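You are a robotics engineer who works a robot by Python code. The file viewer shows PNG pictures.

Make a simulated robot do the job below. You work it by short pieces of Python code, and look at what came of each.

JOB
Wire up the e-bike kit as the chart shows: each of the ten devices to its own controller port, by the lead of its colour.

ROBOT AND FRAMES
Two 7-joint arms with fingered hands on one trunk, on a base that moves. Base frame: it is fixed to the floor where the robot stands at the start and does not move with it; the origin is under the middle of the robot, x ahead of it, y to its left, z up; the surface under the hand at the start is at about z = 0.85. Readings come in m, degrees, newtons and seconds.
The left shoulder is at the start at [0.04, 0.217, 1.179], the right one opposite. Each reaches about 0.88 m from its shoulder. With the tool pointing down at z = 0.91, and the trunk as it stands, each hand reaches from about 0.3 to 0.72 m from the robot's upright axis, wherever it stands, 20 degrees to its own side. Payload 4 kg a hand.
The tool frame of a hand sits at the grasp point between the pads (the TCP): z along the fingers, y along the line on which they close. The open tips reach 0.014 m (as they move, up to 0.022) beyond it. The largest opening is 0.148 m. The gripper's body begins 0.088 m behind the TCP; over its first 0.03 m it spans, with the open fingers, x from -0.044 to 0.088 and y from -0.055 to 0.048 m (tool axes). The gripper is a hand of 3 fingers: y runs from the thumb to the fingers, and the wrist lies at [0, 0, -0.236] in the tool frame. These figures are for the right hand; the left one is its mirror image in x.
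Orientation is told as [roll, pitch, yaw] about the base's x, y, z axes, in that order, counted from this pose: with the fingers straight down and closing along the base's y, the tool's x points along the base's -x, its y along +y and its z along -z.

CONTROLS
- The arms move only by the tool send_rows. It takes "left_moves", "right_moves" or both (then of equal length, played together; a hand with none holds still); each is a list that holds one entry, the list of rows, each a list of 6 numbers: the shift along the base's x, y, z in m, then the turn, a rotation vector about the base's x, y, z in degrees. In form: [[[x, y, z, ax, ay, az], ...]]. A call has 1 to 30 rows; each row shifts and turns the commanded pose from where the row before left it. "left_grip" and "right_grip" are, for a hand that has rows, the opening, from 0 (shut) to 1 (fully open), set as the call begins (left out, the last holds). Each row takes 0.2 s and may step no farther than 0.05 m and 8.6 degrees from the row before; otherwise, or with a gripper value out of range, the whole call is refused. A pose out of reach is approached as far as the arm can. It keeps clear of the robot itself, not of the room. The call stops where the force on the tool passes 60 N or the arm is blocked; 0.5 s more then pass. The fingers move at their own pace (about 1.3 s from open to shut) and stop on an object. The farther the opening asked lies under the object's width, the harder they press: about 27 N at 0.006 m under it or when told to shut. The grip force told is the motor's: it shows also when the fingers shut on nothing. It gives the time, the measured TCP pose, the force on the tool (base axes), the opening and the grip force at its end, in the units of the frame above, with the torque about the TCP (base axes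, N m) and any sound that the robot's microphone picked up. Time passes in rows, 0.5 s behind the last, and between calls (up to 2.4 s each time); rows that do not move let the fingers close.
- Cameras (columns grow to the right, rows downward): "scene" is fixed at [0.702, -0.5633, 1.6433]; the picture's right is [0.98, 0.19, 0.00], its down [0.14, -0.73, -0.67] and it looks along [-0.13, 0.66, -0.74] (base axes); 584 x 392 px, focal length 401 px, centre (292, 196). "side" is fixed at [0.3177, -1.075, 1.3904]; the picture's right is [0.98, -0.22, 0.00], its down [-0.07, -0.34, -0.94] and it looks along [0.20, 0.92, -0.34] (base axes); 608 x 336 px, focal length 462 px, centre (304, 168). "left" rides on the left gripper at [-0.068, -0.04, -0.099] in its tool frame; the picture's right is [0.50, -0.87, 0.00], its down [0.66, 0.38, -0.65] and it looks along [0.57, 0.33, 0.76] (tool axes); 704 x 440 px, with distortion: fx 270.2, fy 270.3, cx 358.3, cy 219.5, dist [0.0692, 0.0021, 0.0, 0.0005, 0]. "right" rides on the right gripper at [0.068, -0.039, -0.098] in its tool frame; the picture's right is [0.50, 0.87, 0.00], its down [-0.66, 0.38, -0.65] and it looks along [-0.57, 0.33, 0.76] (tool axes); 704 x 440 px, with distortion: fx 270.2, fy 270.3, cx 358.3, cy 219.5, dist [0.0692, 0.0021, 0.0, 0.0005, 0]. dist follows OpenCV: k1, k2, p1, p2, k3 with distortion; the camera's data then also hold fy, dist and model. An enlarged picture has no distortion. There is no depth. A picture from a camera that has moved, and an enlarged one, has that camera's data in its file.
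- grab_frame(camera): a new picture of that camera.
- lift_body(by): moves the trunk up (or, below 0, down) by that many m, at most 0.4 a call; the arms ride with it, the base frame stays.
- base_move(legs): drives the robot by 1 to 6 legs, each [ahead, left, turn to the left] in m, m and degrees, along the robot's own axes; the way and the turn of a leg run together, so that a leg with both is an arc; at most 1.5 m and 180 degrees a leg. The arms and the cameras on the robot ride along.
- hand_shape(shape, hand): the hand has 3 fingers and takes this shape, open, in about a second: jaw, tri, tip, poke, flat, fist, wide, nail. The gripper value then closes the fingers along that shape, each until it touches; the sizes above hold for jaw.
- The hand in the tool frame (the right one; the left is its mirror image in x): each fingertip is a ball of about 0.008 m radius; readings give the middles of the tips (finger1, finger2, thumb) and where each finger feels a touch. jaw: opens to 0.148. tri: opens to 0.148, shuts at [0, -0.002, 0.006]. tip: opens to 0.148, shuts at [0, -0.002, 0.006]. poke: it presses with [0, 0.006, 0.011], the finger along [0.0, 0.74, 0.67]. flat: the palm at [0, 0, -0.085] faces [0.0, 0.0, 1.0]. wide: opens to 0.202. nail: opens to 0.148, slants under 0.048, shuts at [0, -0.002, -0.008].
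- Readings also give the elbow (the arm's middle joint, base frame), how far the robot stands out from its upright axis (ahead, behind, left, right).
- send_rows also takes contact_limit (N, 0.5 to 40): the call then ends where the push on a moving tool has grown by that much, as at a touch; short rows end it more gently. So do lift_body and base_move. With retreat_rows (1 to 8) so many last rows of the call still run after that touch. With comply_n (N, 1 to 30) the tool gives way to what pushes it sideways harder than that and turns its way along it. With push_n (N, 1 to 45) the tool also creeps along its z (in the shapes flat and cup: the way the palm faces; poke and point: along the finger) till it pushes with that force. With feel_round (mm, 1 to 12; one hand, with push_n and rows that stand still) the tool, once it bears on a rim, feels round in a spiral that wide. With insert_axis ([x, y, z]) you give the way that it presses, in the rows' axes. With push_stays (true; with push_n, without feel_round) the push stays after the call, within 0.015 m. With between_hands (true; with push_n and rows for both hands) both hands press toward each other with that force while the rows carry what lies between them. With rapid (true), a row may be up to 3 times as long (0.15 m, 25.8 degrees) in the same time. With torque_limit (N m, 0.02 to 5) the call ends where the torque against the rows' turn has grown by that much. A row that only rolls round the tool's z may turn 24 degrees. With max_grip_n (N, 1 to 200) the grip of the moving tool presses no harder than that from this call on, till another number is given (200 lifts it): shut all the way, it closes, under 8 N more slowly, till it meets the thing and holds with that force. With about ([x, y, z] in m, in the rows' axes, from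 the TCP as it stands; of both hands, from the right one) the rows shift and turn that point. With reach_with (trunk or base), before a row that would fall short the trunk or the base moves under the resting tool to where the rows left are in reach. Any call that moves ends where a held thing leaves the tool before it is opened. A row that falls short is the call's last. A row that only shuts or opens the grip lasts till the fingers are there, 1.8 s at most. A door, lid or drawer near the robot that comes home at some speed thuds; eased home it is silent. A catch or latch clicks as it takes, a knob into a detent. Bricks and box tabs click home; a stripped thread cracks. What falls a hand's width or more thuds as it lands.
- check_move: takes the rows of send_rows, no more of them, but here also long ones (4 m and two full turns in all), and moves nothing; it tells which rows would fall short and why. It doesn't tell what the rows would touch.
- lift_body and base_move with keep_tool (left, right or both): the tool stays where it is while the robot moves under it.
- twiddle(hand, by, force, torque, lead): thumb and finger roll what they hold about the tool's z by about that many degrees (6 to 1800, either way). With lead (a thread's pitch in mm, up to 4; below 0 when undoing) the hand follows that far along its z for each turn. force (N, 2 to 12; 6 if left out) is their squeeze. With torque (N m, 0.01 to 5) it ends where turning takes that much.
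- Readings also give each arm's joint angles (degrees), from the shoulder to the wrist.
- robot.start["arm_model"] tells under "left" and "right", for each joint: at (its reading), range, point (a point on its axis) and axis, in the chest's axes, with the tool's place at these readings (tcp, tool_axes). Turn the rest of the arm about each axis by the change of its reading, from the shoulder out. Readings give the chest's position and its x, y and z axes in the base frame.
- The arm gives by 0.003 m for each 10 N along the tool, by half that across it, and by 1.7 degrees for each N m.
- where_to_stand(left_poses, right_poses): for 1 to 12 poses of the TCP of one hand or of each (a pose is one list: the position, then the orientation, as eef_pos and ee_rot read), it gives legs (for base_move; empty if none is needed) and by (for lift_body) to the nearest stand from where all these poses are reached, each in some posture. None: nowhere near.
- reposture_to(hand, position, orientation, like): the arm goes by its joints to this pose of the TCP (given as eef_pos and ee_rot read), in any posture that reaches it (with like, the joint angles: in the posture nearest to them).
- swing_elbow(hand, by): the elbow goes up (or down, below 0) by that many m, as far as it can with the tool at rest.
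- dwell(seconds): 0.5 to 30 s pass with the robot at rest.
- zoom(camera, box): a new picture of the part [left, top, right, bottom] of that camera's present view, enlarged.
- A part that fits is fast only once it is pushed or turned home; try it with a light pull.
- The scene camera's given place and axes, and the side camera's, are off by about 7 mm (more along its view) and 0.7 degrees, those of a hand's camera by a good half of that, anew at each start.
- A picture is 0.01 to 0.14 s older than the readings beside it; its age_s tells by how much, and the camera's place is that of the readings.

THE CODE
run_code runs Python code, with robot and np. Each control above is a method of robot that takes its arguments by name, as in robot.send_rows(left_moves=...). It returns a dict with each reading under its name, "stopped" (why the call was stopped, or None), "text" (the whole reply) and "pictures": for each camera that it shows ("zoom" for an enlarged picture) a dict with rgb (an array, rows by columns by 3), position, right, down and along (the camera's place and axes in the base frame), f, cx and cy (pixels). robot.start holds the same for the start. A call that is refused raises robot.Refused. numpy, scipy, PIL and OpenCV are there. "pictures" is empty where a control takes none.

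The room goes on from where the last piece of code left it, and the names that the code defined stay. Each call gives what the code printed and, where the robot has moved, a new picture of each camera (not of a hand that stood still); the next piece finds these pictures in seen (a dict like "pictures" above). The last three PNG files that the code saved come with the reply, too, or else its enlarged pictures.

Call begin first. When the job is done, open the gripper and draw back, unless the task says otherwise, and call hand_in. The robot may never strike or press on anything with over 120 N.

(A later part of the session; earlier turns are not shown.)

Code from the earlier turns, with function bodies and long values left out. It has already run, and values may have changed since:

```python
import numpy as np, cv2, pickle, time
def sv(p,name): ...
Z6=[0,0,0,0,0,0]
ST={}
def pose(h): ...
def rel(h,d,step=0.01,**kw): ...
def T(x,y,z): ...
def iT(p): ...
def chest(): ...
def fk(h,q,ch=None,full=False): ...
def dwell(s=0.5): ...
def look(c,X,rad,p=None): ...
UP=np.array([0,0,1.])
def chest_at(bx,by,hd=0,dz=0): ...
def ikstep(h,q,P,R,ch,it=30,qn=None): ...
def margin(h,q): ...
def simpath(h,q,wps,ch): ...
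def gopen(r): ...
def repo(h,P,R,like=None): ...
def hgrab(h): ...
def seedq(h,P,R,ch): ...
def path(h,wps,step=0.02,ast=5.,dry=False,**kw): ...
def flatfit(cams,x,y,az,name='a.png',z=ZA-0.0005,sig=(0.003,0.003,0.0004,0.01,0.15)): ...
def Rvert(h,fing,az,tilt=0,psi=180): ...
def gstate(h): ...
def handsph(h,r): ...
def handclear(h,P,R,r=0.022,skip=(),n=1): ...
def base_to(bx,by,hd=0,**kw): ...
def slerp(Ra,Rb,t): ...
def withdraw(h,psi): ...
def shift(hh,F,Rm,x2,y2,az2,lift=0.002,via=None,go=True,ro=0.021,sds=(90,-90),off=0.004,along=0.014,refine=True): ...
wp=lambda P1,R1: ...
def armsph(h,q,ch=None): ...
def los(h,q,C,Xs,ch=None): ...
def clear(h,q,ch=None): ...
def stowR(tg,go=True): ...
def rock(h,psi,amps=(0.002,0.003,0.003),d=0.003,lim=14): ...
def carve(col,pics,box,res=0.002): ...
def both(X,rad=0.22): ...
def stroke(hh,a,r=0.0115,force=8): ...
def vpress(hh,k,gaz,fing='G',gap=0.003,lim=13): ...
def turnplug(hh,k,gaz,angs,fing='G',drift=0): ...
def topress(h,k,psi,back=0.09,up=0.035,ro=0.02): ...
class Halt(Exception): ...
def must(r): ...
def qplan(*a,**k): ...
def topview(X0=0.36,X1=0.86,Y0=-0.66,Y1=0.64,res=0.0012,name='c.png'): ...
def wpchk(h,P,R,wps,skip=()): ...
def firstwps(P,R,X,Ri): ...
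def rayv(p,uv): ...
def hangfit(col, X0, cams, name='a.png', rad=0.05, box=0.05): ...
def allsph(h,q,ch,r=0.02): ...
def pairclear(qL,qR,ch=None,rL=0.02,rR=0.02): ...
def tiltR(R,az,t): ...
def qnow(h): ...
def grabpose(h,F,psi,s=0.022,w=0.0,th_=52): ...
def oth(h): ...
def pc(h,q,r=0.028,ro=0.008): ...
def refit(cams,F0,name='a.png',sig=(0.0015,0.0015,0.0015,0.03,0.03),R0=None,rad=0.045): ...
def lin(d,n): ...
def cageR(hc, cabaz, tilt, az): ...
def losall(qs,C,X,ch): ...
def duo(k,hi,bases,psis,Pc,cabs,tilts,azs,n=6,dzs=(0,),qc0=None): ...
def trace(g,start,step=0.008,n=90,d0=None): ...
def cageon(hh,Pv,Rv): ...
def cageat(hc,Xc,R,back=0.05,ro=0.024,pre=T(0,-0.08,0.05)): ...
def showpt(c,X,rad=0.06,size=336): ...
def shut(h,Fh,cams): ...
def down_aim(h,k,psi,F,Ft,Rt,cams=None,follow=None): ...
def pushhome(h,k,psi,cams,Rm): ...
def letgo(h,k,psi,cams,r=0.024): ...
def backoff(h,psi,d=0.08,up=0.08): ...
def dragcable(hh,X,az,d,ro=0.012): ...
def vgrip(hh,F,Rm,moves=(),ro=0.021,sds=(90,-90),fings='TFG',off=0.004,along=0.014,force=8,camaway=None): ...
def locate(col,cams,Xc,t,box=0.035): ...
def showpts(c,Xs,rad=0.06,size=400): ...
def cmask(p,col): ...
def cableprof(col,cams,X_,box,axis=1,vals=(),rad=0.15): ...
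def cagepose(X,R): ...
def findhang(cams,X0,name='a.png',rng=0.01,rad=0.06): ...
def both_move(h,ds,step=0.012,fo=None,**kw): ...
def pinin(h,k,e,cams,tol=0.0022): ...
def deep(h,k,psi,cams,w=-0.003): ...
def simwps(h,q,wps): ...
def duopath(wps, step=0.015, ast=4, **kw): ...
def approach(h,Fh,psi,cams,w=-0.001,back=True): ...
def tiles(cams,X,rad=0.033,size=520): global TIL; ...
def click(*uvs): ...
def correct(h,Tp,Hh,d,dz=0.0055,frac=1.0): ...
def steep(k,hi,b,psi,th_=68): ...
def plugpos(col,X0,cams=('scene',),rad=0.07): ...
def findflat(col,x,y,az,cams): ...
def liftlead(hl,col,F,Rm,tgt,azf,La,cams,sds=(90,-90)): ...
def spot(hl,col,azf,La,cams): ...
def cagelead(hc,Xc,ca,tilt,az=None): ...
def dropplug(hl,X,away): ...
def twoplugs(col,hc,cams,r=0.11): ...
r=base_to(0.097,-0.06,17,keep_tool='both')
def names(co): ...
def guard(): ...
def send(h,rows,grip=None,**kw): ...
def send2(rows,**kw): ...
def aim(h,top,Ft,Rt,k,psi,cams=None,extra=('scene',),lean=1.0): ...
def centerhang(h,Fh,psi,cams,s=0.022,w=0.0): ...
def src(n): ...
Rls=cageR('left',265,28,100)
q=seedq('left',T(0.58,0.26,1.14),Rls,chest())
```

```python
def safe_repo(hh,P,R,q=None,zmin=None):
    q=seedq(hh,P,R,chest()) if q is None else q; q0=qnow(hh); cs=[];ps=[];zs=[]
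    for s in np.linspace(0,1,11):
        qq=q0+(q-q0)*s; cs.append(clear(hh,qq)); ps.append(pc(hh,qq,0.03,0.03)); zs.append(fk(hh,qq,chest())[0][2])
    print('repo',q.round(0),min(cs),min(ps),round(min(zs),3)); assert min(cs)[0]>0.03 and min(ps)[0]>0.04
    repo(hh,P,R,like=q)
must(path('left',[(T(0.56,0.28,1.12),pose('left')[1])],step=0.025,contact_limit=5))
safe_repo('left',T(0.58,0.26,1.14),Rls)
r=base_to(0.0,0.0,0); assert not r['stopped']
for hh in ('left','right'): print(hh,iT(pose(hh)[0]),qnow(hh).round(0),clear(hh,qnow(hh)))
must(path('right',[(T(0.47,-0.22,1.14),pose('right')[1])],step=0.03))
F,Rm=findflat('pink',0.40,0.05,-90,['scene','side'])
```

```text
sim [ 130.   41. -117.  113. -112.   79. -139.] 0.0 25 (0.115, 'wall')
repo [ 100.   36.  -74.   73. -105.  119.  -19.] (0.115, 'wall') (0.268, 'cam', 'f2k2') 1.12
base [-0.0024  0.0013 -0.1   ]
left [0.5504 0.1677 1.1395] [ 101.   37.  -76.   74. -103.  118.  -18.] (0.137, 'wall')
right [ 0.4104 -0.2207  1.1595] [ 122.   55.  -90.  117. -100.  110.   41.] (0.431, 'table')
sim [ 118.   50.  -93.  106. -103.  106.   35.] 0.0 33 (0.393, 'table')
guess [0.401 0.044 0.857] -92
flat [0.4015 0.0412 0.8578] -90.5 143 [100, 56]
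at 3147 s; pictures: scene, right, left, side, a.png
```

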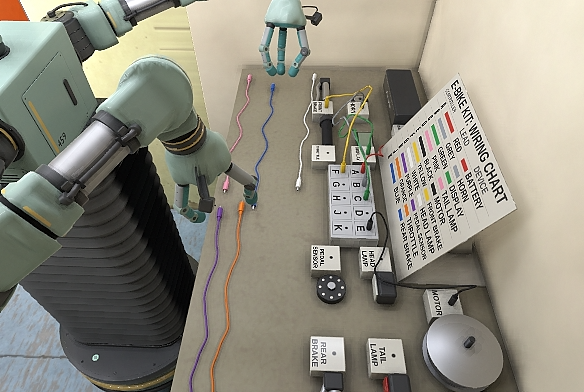

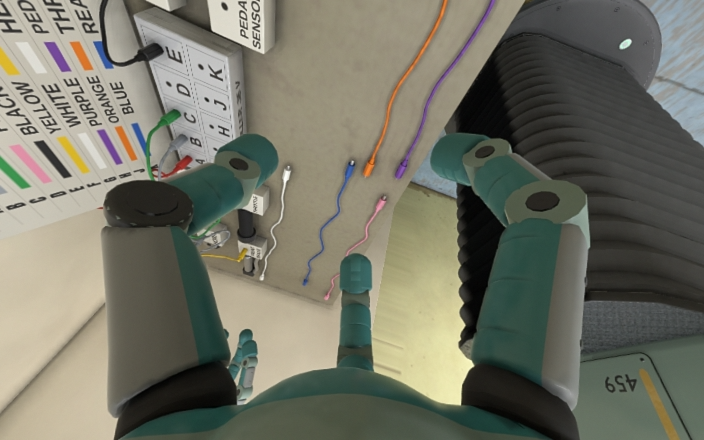

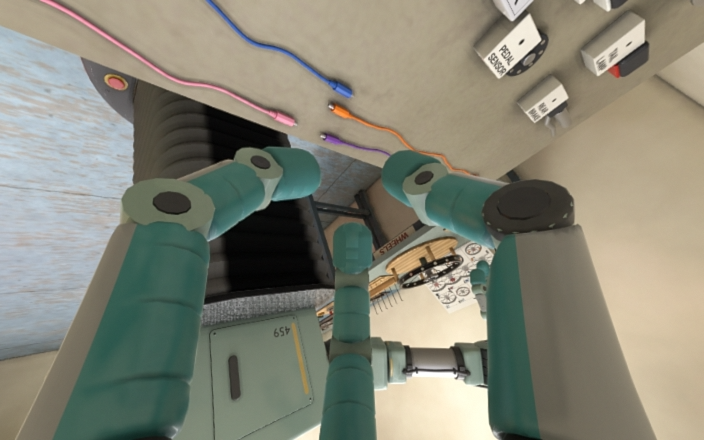

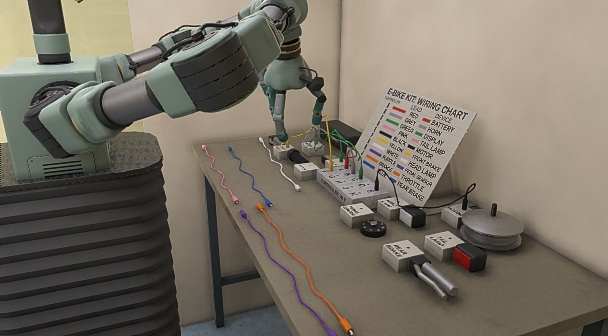

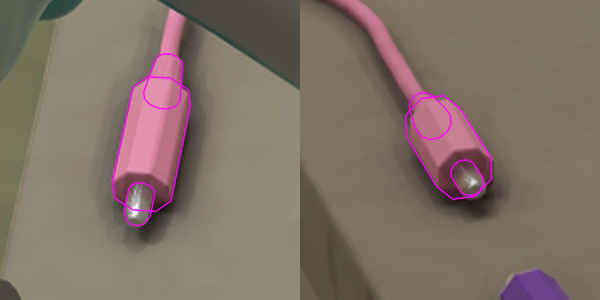

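```python
must(path('left',[(T(0.52,0.30,1.14),Rls)],step=0.03)); print(clear('left',qnow('left')))
Xc,t=liftlead('right','pink',F,Rm,T(0.43,-0.05,1.07),270,0.23,['left','side'])
```

```text
sim [ 102.   56.  -76.   82. -104.  117.  -11.] 0.0 46 (0.047, 'wall')
(0.046, 'wall')
('T', 90, (0.1832, 'Tk2', 'THR')) [  82.    6.  -95.  102. -132.  104.   64.] (0.169, 'table') (0.176, 'f1k1', 'arm')
sim [  87.    6.  -96.  103. -126.  102.   66.] 0.0 29 (0.2, 'table')
refine [0.9 0.7 0. ] [107]
STOPPED: stopped in row 9 (right hand): the force on the tool changed by as much as was asked; the commanded pose now lies on the row's line, as far along as the tool got
-0.0008108296591469166 [[0.0172, 0.0088, 0.0152], None, None]
3163.0 gf 8.3 gap 0.0189 [[0.0115, 0.0084, 0.0037], [-0.0077, 0.0051, 0.003], [-0.0001, -0.0159, 0.0049]] [[0.0094, 0.0028, 0.0081], [-0.0076, 0.0002, 0.005], [0.0003, -0.0117, 0.0073]]
3164.0 gf 5.7 gap 0.0194 [[0.0119, 0.0048, 0.0034], [-0.0125, 0.006, 0.0039], [-0.0005, -0.0142, 0.0039]] None
sim [ 108.   22.  -90.  105. -109.  113.   46.] 0.0 29 (0.217, 'table')
STOPPED: stopped in row 1 (right hand): the held thing left the tool; the commanded pose is now the measured one
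Traceback (most recent call last):
  File "code382", line 2, in <module>
    Xc,t=liftlead('right','pink',F,Rm,T(0.43,-0.05,1.07),270,0.23,['left','side'])
         ~~~~~~~~^^^^^^^^^^^^^^^^^^^^^^^^^^^^^^^^^^^^^^^^^^^^^^^^^^^^^^^^^^^^^^^^^
  File "code320", line 11, in liftlead
    must(path(hl,[(P+0.04*UP,R),(tgt,R2)],step=0.012,contact_limit=3)); dwell(1.5); gstate(hl)
    ~~~~^^^^^^^^^^^^^^^^^^^^^^^^^^^^^^^^^^^^^^^^^^^^^^^^^^^^^^^^^^^^^^
  File "code202", line 5, in must
    if not ok: raise Halt()
               ^^^^^^^^^^^^
Halt
at 3165 s; pictures: scene, right, left, side, b.png
```

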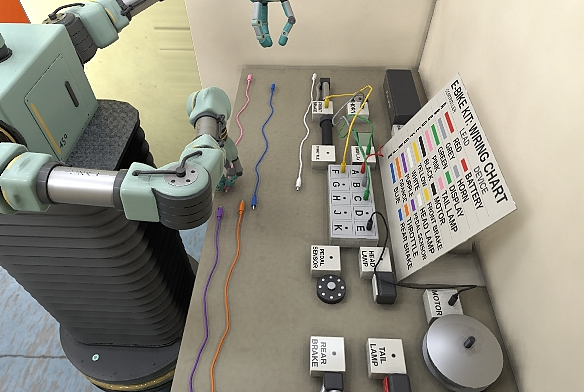

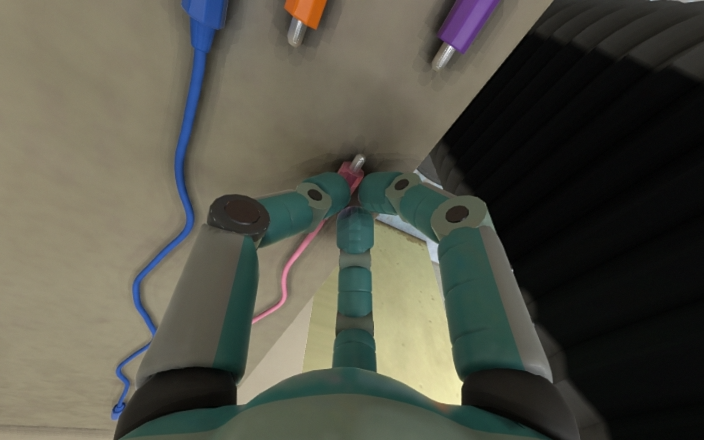

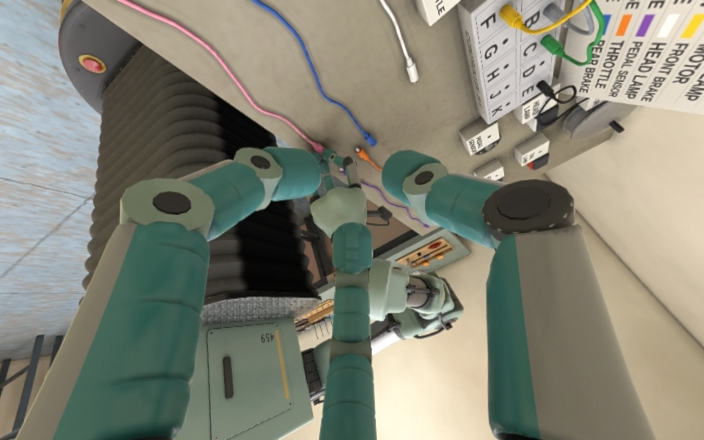

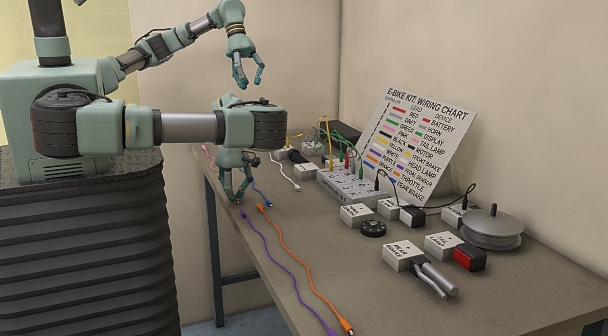

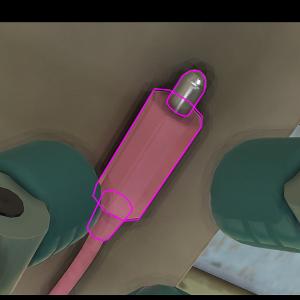

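```python
send('right',[Z6]*2,grip=gopen(0.021)); must(rel('right',0.02*UP,step=0.008)); dwell()
f_=iT(F); F,Rm=flatfit(['right','side'],f_[0],f_[1],-90)
print(iT(pose('right')[0]),iT(hgrab('right')[1]),ST['right_fingertips'])
```

```text
flat [0.4056 0.0436 0.8569] -90.3 153 [100, 63]
[0.3975 0.0531 0.8943] [0.3991 0.053  0.8951] [[0.0175, 0.0103, 0.0055], [-0.0173, 0.0106, 0.0061], [0.0002, -0.0211, 0.0057]]
at 3168 s; pictures: scene, right, side, a.png
```

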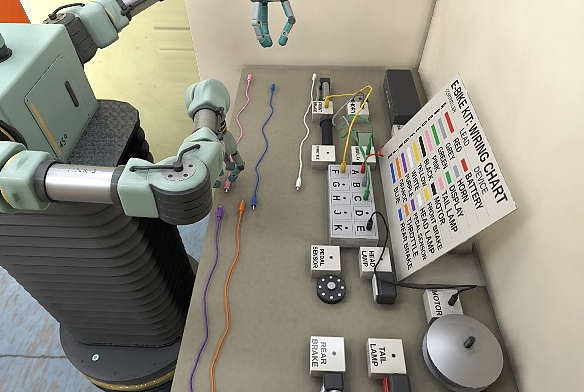

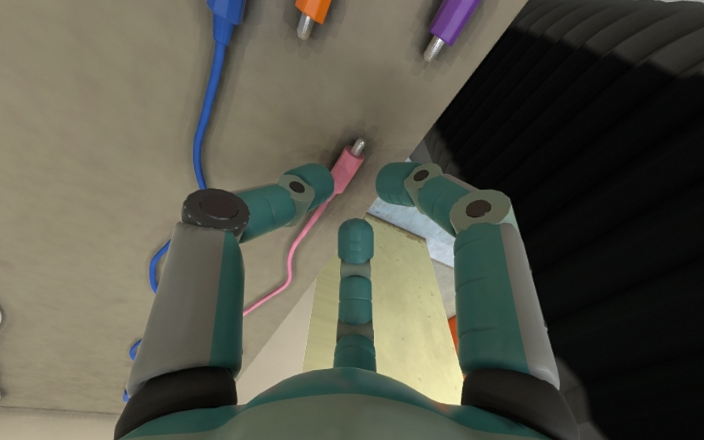

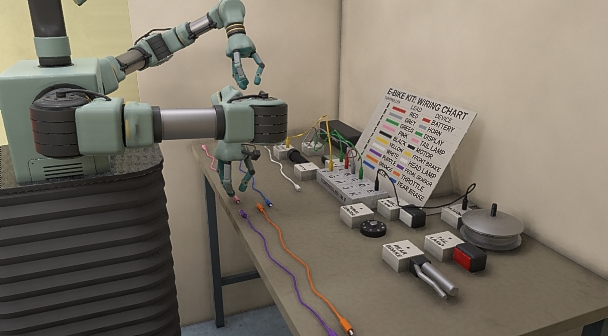

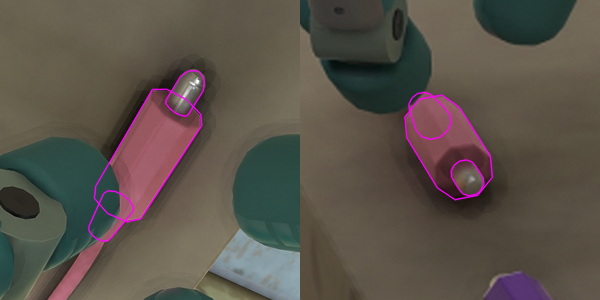

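```python
def regrip_flat(hh,F,Rm,force=9,along=0.014,extra=0.002):
    p,Pc,Rc=hgrab(hh); d=F-along*Rm[:,0]-(Pc+Rc@np.array([0,-0.004,0.006])); dz=d[2]; d[2]=0; print('d',(iT(d)*1000).round(1),dz)
    must(rel(hh,d+(dz+0.012)*UP,step=0.004,contact_limit=2.5))
    r=rel(hh,[0,0,-0.018],step=0.002,contact_limit=2.5); print(iT(pose(hh)[0]),r.get(hh+'_touch'))
    r=send(hh,[[0,0,-extra/2,0,0,0]]*2); print(iT(pose(hh)[0]),iT(r[hh+'_force']),r.get(hh+'_touch'))
    r=send(hh,[Z6]*5,grip=gopen(0.011),max_grip_n=force); gstate(hh); print(iT(r[hh+'_force']))
regrip_flat('right',F,Rm)
sv(np.hstack([showpt(c,F-0.014*Rm[:,0],0.03,380) for c in ('right','side')]),'a.png')
```

```text
d [2.5 4.5 0. ] -0.0321565612381387
STOPPED: stopped in row 8 (right hand): the force on the tool changed by as much as was asked; the commanded pose now lies on the row's line, as far along as the tool got
[0.4    0.0593 0.8648] [[0.0163, 0.0086, 0.0143], None, None]
[0.4001 0.0598 0.8648] [-0.6882 -0.4964  3.2   ] [[0.0173, 0.0094, 0.0149], [-0.0173, 0.0109, 0.0153], None]
3173.1 gf 9.2 gap 0.0146 [[0.008, 0.0067, 0.003], [-0.0065, 0.007, 0.0029], [0.0005, -0.016, 0.0057]] [[0.0063, 0.0033, 0.004], [-0.0059, 0.0031, 0.0047], [-0.0003, -0.0128, 0.011]]
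[ 1.2513 -0.4053  3.5   ]
at 3173 s; pictures: scene, right, side, a.png
```

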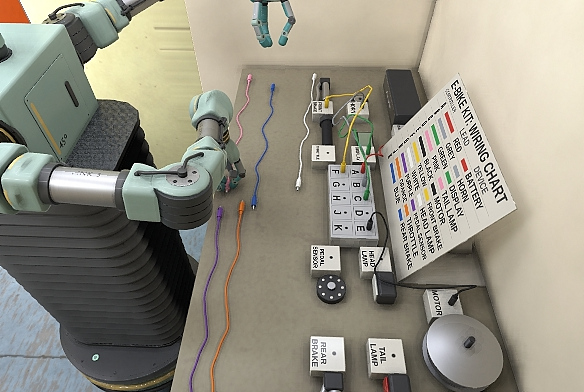

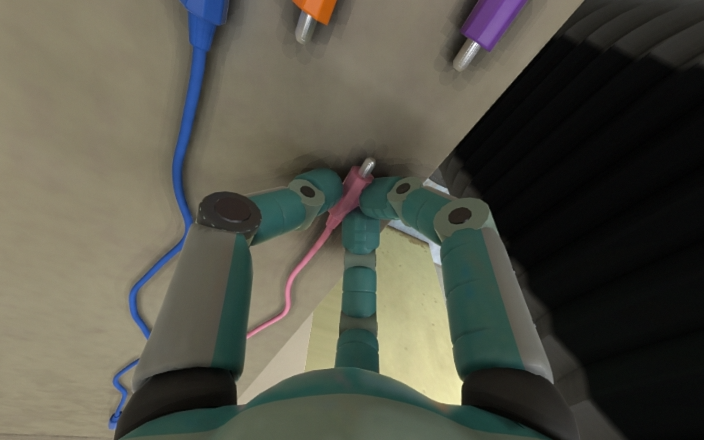

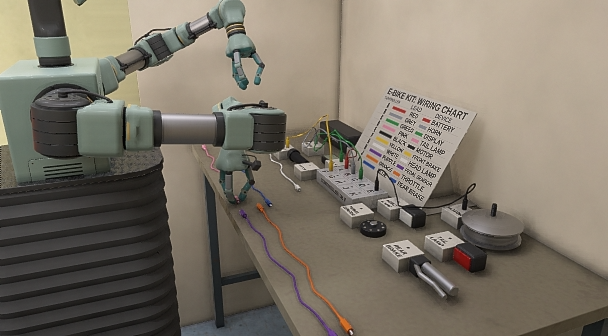

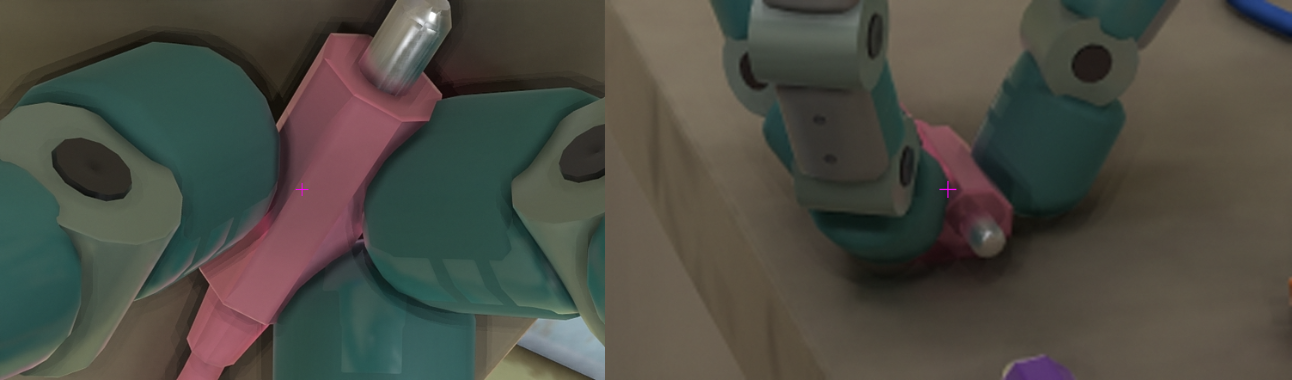

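```python
r=rel('right',[0,0,0.015],step=0.003); gstate('right')
assert r.get('right_touch') is not None
P_,R_=pose('right')
must(path('right',[(P_+0.04*UP,R_),(T(0.43,-0.05,1.07),R_)],step=0.01,contact_limit=3)); dwell(1.5); gstate('right')
Xc,t=spot('right','pink',270,0.23,['left','side'])
```

```text
3174.6 gf 9.7 gap 0.0144 [[0.0075, 0.0068, 0.0034], [-0.0065, 0.007, 0.0029], [0.0005, -0.016, 0.0057]] [[0.0063, 0.0028, 0.0047], [-0.005, 0.0025, 0.0046], [-0.0003, -0.0116, 0.0071]]
sim [ 108.   22.  -90.  105. -109.  113.   47.] 0.0 28 (0.217, 'table')
3186.3 gf 8.9 gap 0.0144 [[0.0075, 0.0068, 0.0034], [-0.0065, 0.007, 0.0029], [0.0005, -0.016, 0.0057]] [[0.0051, 0.0034, 0.005], [-0.0044, 0.0031, 0.0044], [-0.0001, -0.011, 0.0074]]
0.074 [0.428 0.004 1.042]
0.106 [0.429 0.032 1.028]
0.138 [0.419 0.055 1.008]
0.17 [0.428 0.085 1.   ]
0.202 [0.438 0.114 0.994]
0.234 [0.448 0.144 0.986]
0.266 [0.45  0.173 0.974]
spot [0.4451 0.1365 0.988 ] La 0.226 t [ 0.3   0.92 -0.25] 72
at 3186 s; pictures: scene, right, side, a.png
```

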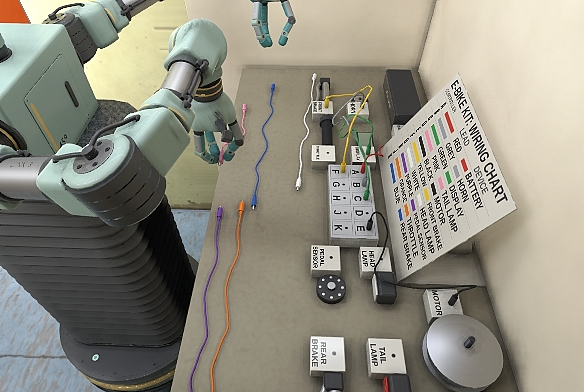

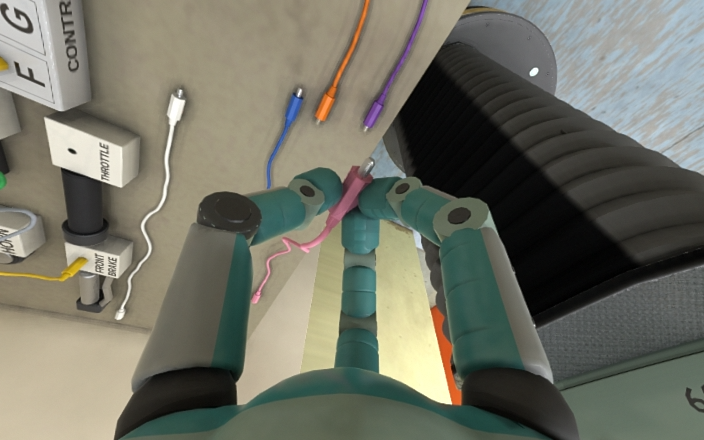

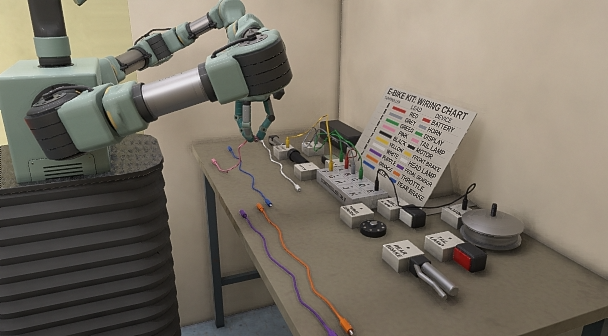

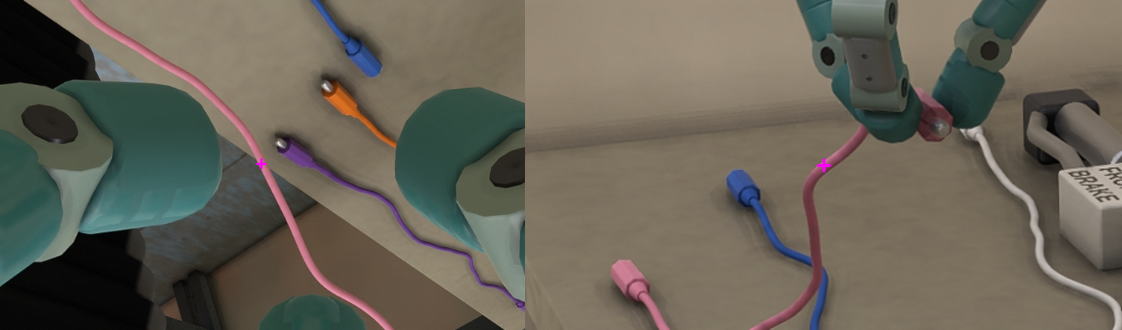

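```python
sv(np.hstack([showpts(c,[Xc],0.08,330) for c in ('scene','right')]),'b.png')
```

```text
at 3186 s; pictures: b.png
```

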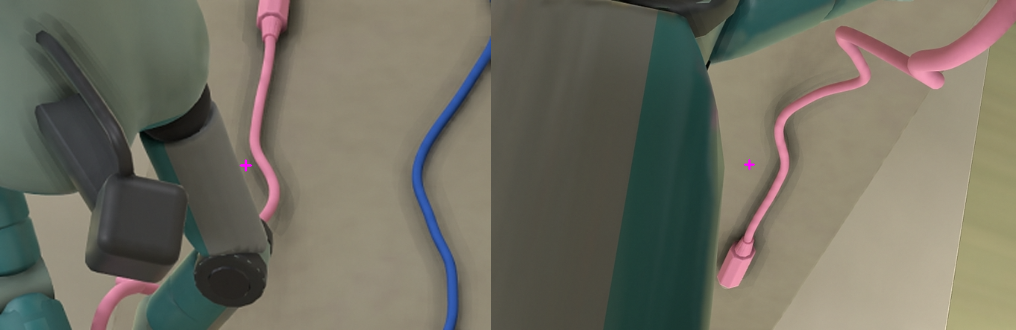

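```python
Xc,t=spot('right','pink',270,0.23,['left','right','side'])
```

```text
0.072 [0.427 0.002 1.042]
0.104 [0.43  0.03  1.031]
0.136 [0.419 0.052 1.01 ]
spot [0.4203 0.0654 1.0016] La 0.152 t [ 0.06  0.84 -0.54] 86
at 3186 s; pictures: a.png
```

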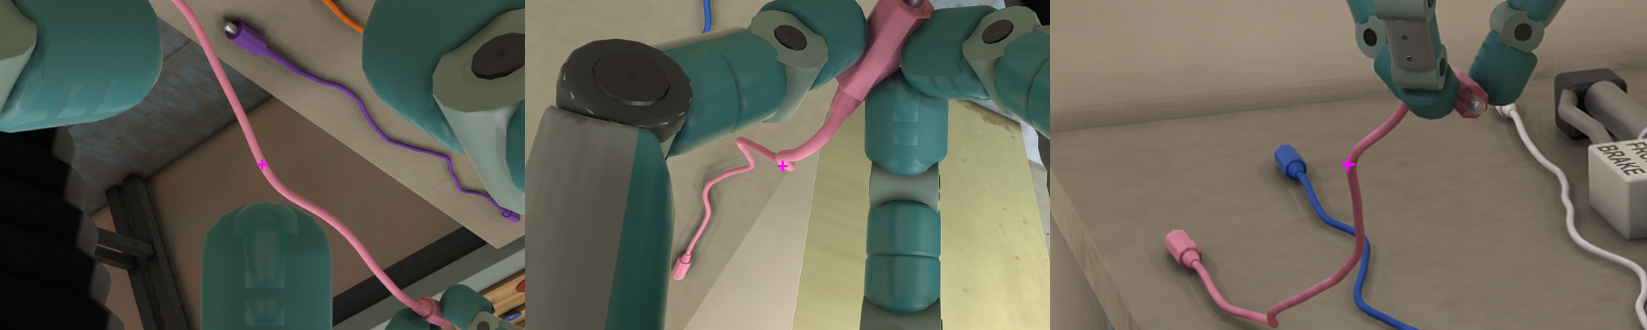

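```python
Xm=T(0.42,0.15,0.95); pics={c:look(c,Xm,0.2) for c in ('left','right','side','scene')}
for pr in (('left','right'),('right','side'),('scene','side'),('left','scene')):
    g=carve('pink',[pics[c] for c in pr],[(0.35,0.48),(0.05,0.3),(0.85,1.02)],0.0012); print(pr,len(g))
    for y in np.arange(0.08,0.24,0.02):
        m_=g[np.abs(g[:,1]-y)<0.001]
        if len(m_): print('  ',m_.mean(0).round(3),m_.std(0).round(3))
sv(np.hstack([showpt(c,Xm,0.16,400) for c in ('left','scene')]),'a.png')
```

```text
('left', 'right') 4817
   [0.425 0.08  0.985] [0.001 0.    0.   ]
   [0.431 0.1   0.973] [0.002 0.001 0.006]
   [0.439 0.12  0.986] [0.003 0.001 0.021]
   [0.429 0.14  0.928] [0.001 0.    0.002]
   [0.428 0.16  0.93 ] [0.008 0.001 0.016]
   [0.417 0.18  0.911] [0.009 0.001 0.016]
   [0.415 0.2   0.896] [0.007 0.    0.021]
   [0.418 0.22  0.883] [0.006 0.001 0.027]
('right', 'side') 3773
   [0.407 0.08  0.961] [0.024 0.    0.034]
   [0.406 0.1   0.952] [0.025 0.001 0.033]
   [0.408 0.12  0.944] [0.024 0.001 0.03 ]
   [0.409 0.14  0.923] [0.019 0.    0.012]
   [0.403 0.16  0.91 ] [0.011 0.001 0.003]
   [0.413 0.18  0.903] [0.001 0.001 0.001]
   [0.416 0.2   0.894] [0.004 0.    0.003]
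   [0.424 0.22  0.889] [0.002 0.001 0.001]
('scene', 'side') 2443
   [0.396 0.08  0.942] [0.002 0.    0.001]
   [0.393 0.1   0.931] [0.003 0.001 0.002]
   [0.411 0.12  0.948] [0.03  0.001 0.037]
   [0.42  0.14  0.955] [0.03  0.    0.036]
   [0.416 0.16  0.942] [0.028 0.001 0.032]
('left', 'scene') 2864
   [0.424 0.08  0.986] [0.001 0.    0.001]
   [0.449 0.14  1.   ] [0.001 0.    0.007]
   [0.447 0.16  0.968] [0.001 0.001 0.002]
   [0.441 0.18  0.955] [0.001 0.001 0.001]
   [0.437 0.2   0.951] [0.001 0.    0.003]
   [0.435 0.22  0.947] [0.003 0.001 0.008]
at 3186 s; pictures: a.png
```

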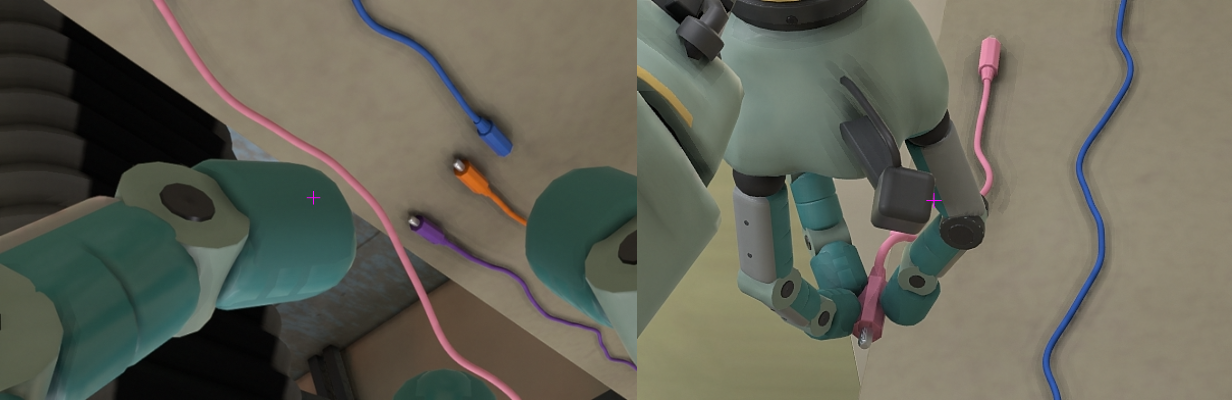

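```python
Xc=T(0.433,0.12,0.946)
Rcg=cageR('left',268,38,88); Pq=cagepose(Xc,Rcg); q,e_=ikstep('left',qnow('left'),Pq,Rcg,chest(),80); print(q.round(0),e_,pc('left',q,0.026,0.014),clear('left',q),handclear('left',Pq,Rcg,0.026))
send('left',[Z6],grip=gopen(0.026))
must(path('left',[(Pq-0.14*Rcg[:,2],Rcg),(Pq-0.05*Rcg[:,2],Rcg)],step=0.02)); dwell()
pics={c:look(c,Xc,0.08) for c in ('left','right','side')}
for pr in (('left','right'),('left','side'),('left','right','side')):
    g=carve('pink',[pics[c] for c in pr],[(0.40,0.46),(0.08,0.16),(0.90,0.99)],0.001); print(pr,len(g))
    for y in np.arange(0.09,0.16,0.015):
        m_=g[np.abs(g[:,1]-y)<0.001]
        if len(m_): print('  ',m_.mean(0).round(3),m_.std(0).round(3))
sv(np.hstack([showpts(c,[Xc],0.06,330) for c in ('left','right','side')]),'a.png')
```

```text
[  67.   51.  -68.  116. -103.   79.   34.] 2.3167015650508748e-06 (0.133, 'f1k2', 'f2k1') (0.065, 'wall') (0.1564, 'Tk2', 'THR')
sim [ 72.  56. -67. 115. -98.  83.  29.] 0.0001 29 (0.026, 'wall')
('left', 'right') 2208
   [0.428 0.09  0.98 ] [0.001 0.    0.005]
   [0.431 0.105 0.967] [0.001 0.    0.007]
   [0.434 0.12  0.957] [0.002 0.001 0.012]
   [0.437 0.134 0.96 ] [0.005 0.    0.019]
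   [0.426 0.15  0.926] [0.006 0.    0.012]
('left', 'side') 2639
   [0.427 0.089 0.962] [0.001 0.    0.01 ]
   [0.431 0.105 0.96 ] [0.001 0.    0.012]
   [0.434 0.119 0.958] [0.002 0.    0.019]
   [0.435 0.135 0.955] [0.005 0.    0.025]
   [0.433 0.15  0.947] [0.01  0.    0.029]
('left', 'right', 'side') 530
   [0.428 0.089 0.983] [0.001 0.    0.003]
   [0.432 0.104 0.966] [0.001 0.    0.007]
   [0.434 0.119 0.953] [0.001 0.    0.012]
   [0.433 0.135 0.944] [0.004 0.    0.02 ]
   [0.423 0.15  0.92 ] [0.002 0.    0.002]
at 3191 s; pictures: scene, left, side, a.png
```

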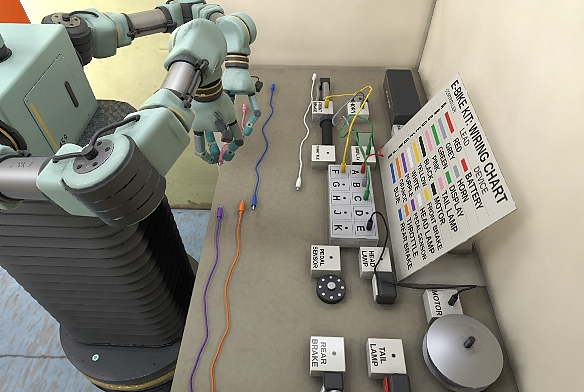

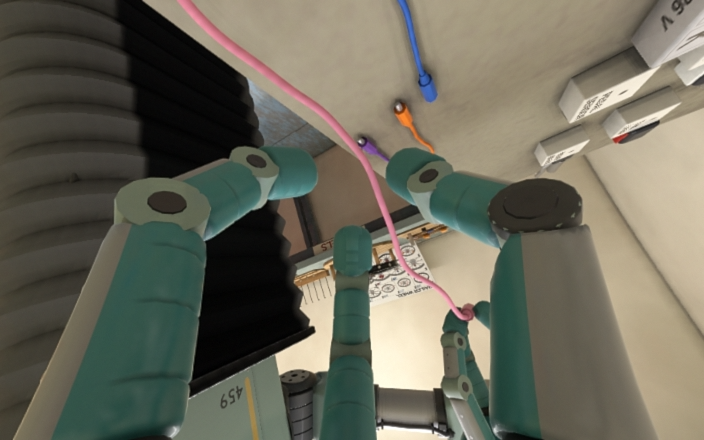

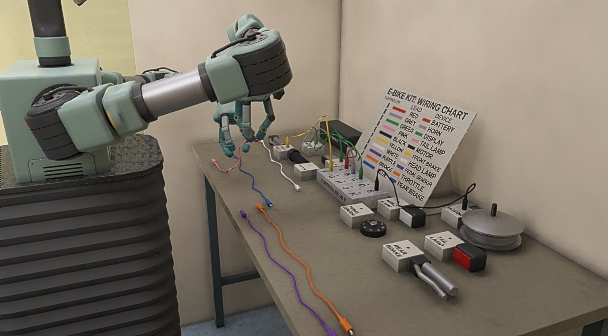

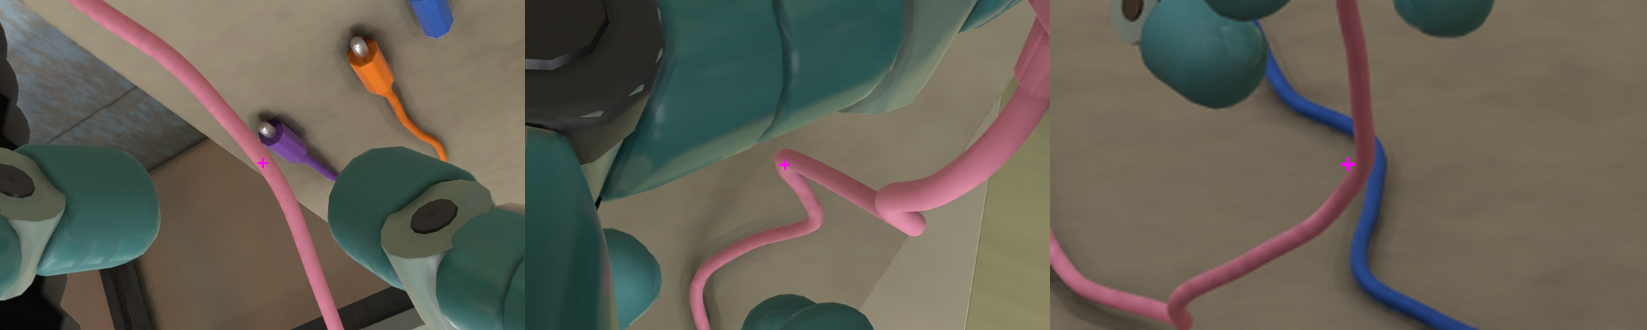

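```python
Xc=T(0.4345,0.12,0.947); Pq=cagepose(Xc,Rcg)+0.006*Rcg[:,2]
cageon('left',Pq,Rcg); dwell()
sv(np.hstack([showpt('left',pose('left')[0],0.035,300),showpt('side',pose('left')[0],0.05,300)]),'a.png')
```

```text
at [0.  0.1 1.2]
3197.0 gf 4.7 gap 0.0 [[-0.0076, 0.0043, 0.0071], [0.0069, 0.0059, 0.0058], [0.0002, -0.0046, 0.0059]] None
at 3198 s; pictures: scene, left, side, a.png
```

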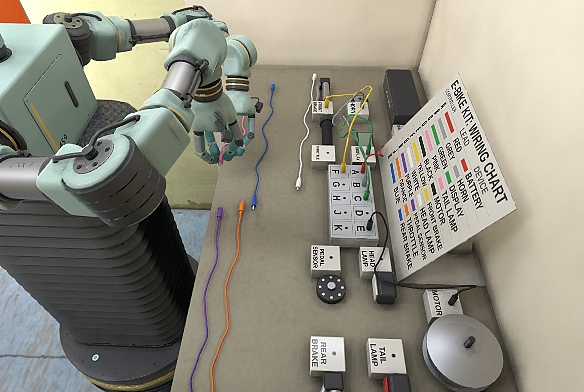

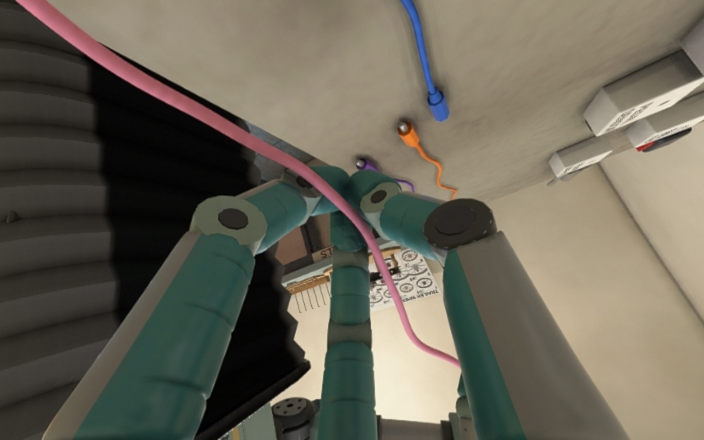

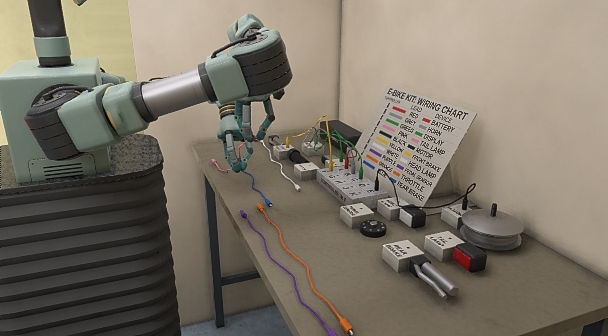

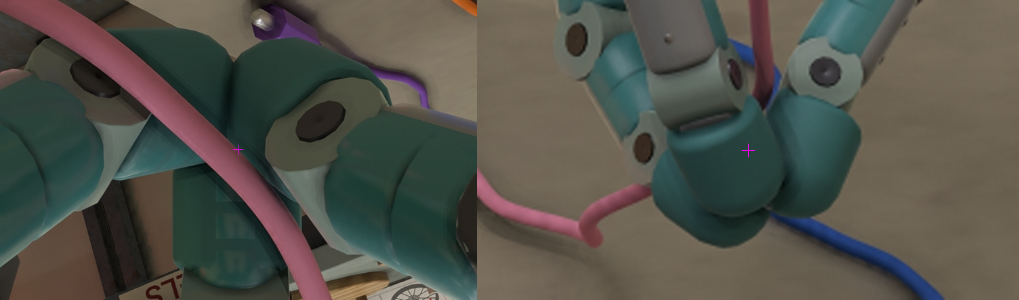

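```python
Rr=pose('right')[1]; Rl1=cageR('left',265,42,135)
duopath([{'left':(T(0.445,0.11,1.03),Rcg),'right':(T(0.44,-0.05,1.02),Rr)},{'left':(T(0.455,0.10,1.10),Rcg),'right':(T(0.448,-0.022,0.96),Rr)}],step=0.01,contact_limit=2.5)
send('right',[Z6]*4,grip=gopen(0.028)); must(rel('right',T(0,-0.06,0.03),step=0.012,contact_limit=2.5)); must(rel('right',T(0.0,-0.10,0.08),step=0.025))
must(path('left',[(T(0.49,0.08,1.18),slerp(Rcg,Rl1,0.5)),(T(0.54,0.05,1.28),Rl1)],step=0.01,contact_limit=2.5)); dwell(2.5)
Xlo,Xhi=twoplugs('pink','left',['scene','side'])
```

```text
STOPPED: stopped in row 18 (right hand): the force on the tool changed by as much as was asked; the commanded pose now lies on the row's line, as far along as the tool got
STOPPED stopped in row 18 (right hand): the force on the tool changed by as much as was asked; the commanded pose now lies on the row's line, as far along as the tool got
Traceback (most recent call last):
  File "code391", line 2, in <module>
    duopath([{'left':(T(0.445,0.11,1.03),Rcg),'right':(T(0.44,-0.05,1.02),Rr)},{'left':(T(0.455,0.10,1.10),Rcg),'right':(T(0.448,-0.022,0.96),Rr)}],step=0.01,contact_limit=2.5)
    ~~~~~~~^^^^^^^^^^^^^^^^^^^^^^^^^^^^^^^^^^^^^^^^^^^^^^^^^^^^^^^^^^^^^^^^^^^^^^^^^^^^^^^^^^^^^^^^^^^^^^^^^^^^^^^^^^^^^^^^^^^^^^^^^^^^^^^^^^^^^^^^^^^^^^^^^^^^^^^^^^^^^^^^^^^^^
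  File "code303", line 12, in duopath
    for i in range(0,N,30): must(send2({hh:v[i:i+30] for hh,v in rows.items()},**kw))
                            ~~~~^^^^^^^^^^^^^^^^^^^^^^^^^^^^^^^^^^^^^^^^^^^^^^^^^^^^^
  File "code202", line 5, in must
    if not ok: raise Halt()
               ^^^^^^^^^^^^
Halt
at 3205 s; pictures: scene, right, left, side
```

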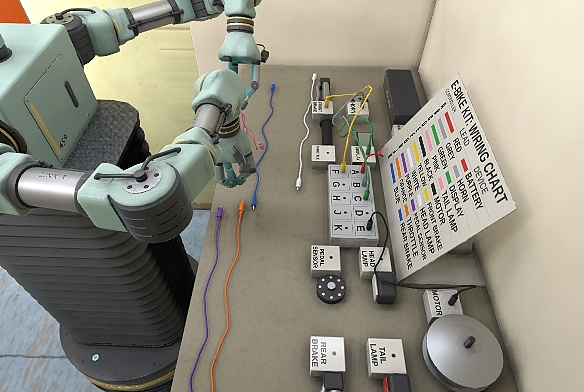

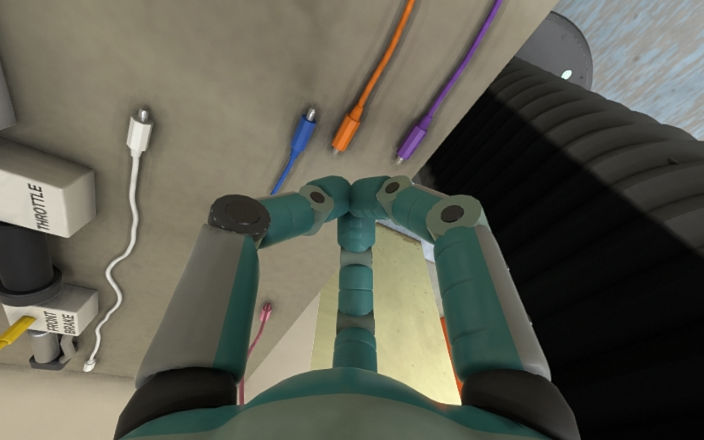

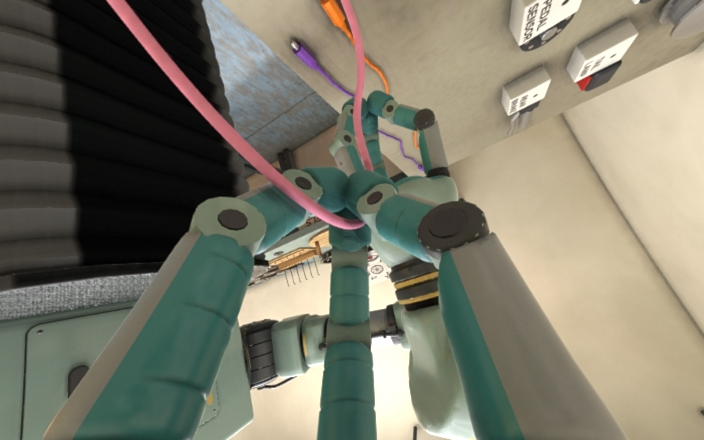

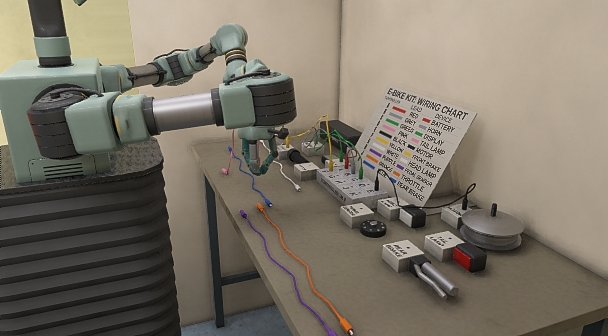

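```python
send('right',[Z6],grip=gopen(0.02)); must(rel('right',T(0,-0.06,0.03),step=0.012,contact_limit=2.5)); must(rel('right',T(0.0,-0.12,0.08),step=0.025))
must(path('left',[(T(0.49,0.08,1.18),slerp(Rcg,Rl1,0.5)),(T(0.54,0.05,1.28),Rl1)],step=0.01,contact_limit=2.5)); dwell(2.5)
Xlo,Xhi=twoplugs('pink','left',['scene','side'])
```

```text
sim [ 112.   31.  -69.   95. -114.   98.   36.] 0.0 37 (0.12, 'wall')
plug [ 0.4293 -0.0597  0.884 ] 0.0 off [-0.11  -0.11  -0.395]
plug [ 0.4293 -0.0597  0.884 ] 0.0 off [-0.11  -0.11  -0.395]
at 3226 s; pictures: scene, right, left, side, a.png
```

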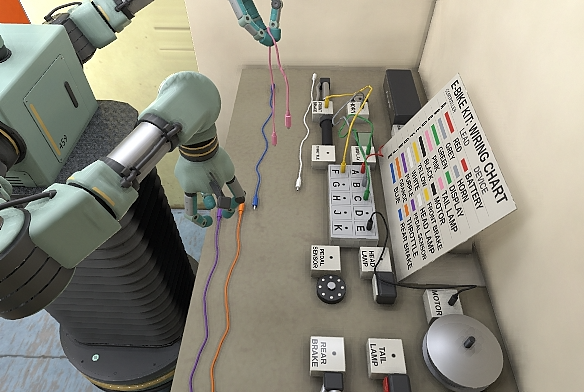

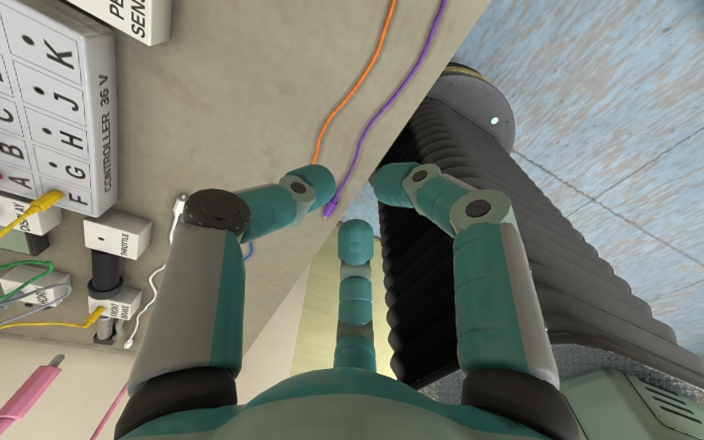

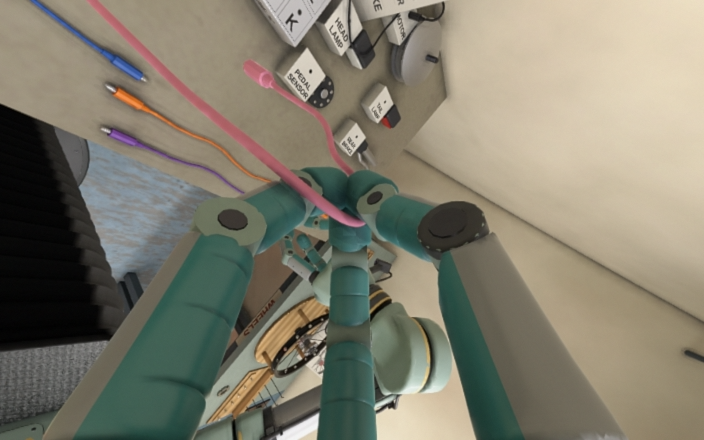

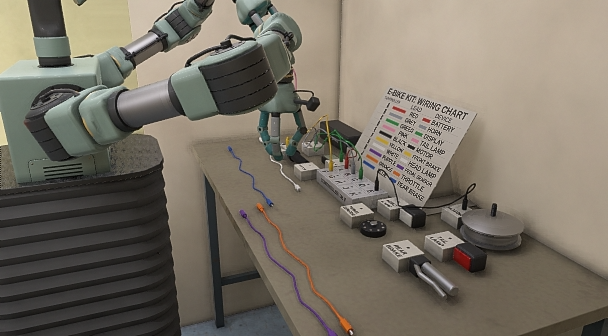

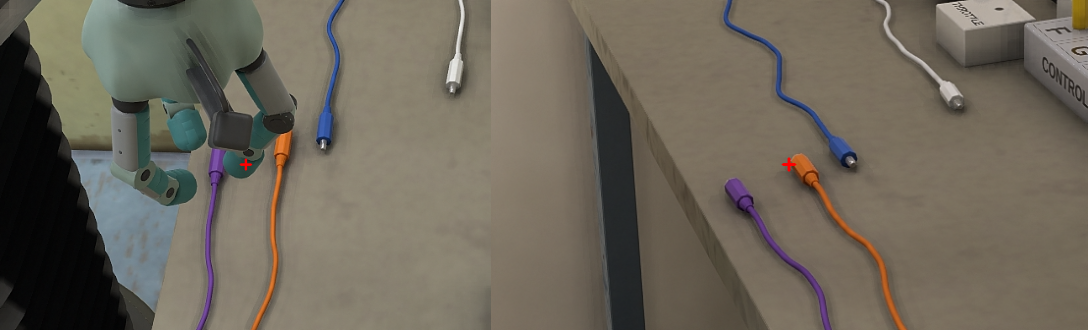

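```python
h='right'; k='D'; psi=187
r=base_to(0.097,-0.05,0); assert not r['stopped']
Pg,Rg=grabpose(h,T(0.72,-0.05,0.94),psi); Pa=T(0.57,-0.24,1.05)
qg=seedq(h,Pg,Rg,chest()); qa,e_=ikstep(h,qg,Pa,Rg,chest(),80); print(qg.round(0),qa.round(0),e_,qnow(h).round(0))
safe_repo(h,Pa,Rg,qa)
must(path(h,[(T(0.56,-0.2,0.97),Rg)],step=0.02)); dwell(1.5)
Xlo,Xhi=twoplugs('pink','left',['scene','right'])
```

```text
base [ 0.1005 -0.0496 -0.1   ]
[ 106.   11. -118.   97. -138.   70. -106.] [ 128.   46. -123.  138. -138.   76. -109.] 0.00012168881116796702 [ 113.   44.  -94.  109. -110.  117.   26.]
repo [ 128.   46. -123.  138. -138.   76. -109.] (0.306, 'table') (0.164, 'f1k2', 'arm') 1.05
sim [ 113.   37. -124.  141. -157.   84.  -96.] 0.0001 3 (0.224, 'table')
plug [ 0.5274 -0.1095  0.8847] 0.0 off [-0.11  -0.11  -0.395]
plug [ 0.5274 -0.1095  0.8847] 0.0 off [-0.11  -0.11  -0.395]
at 3235 s; pictures: scene, right, left, side, a.png
```

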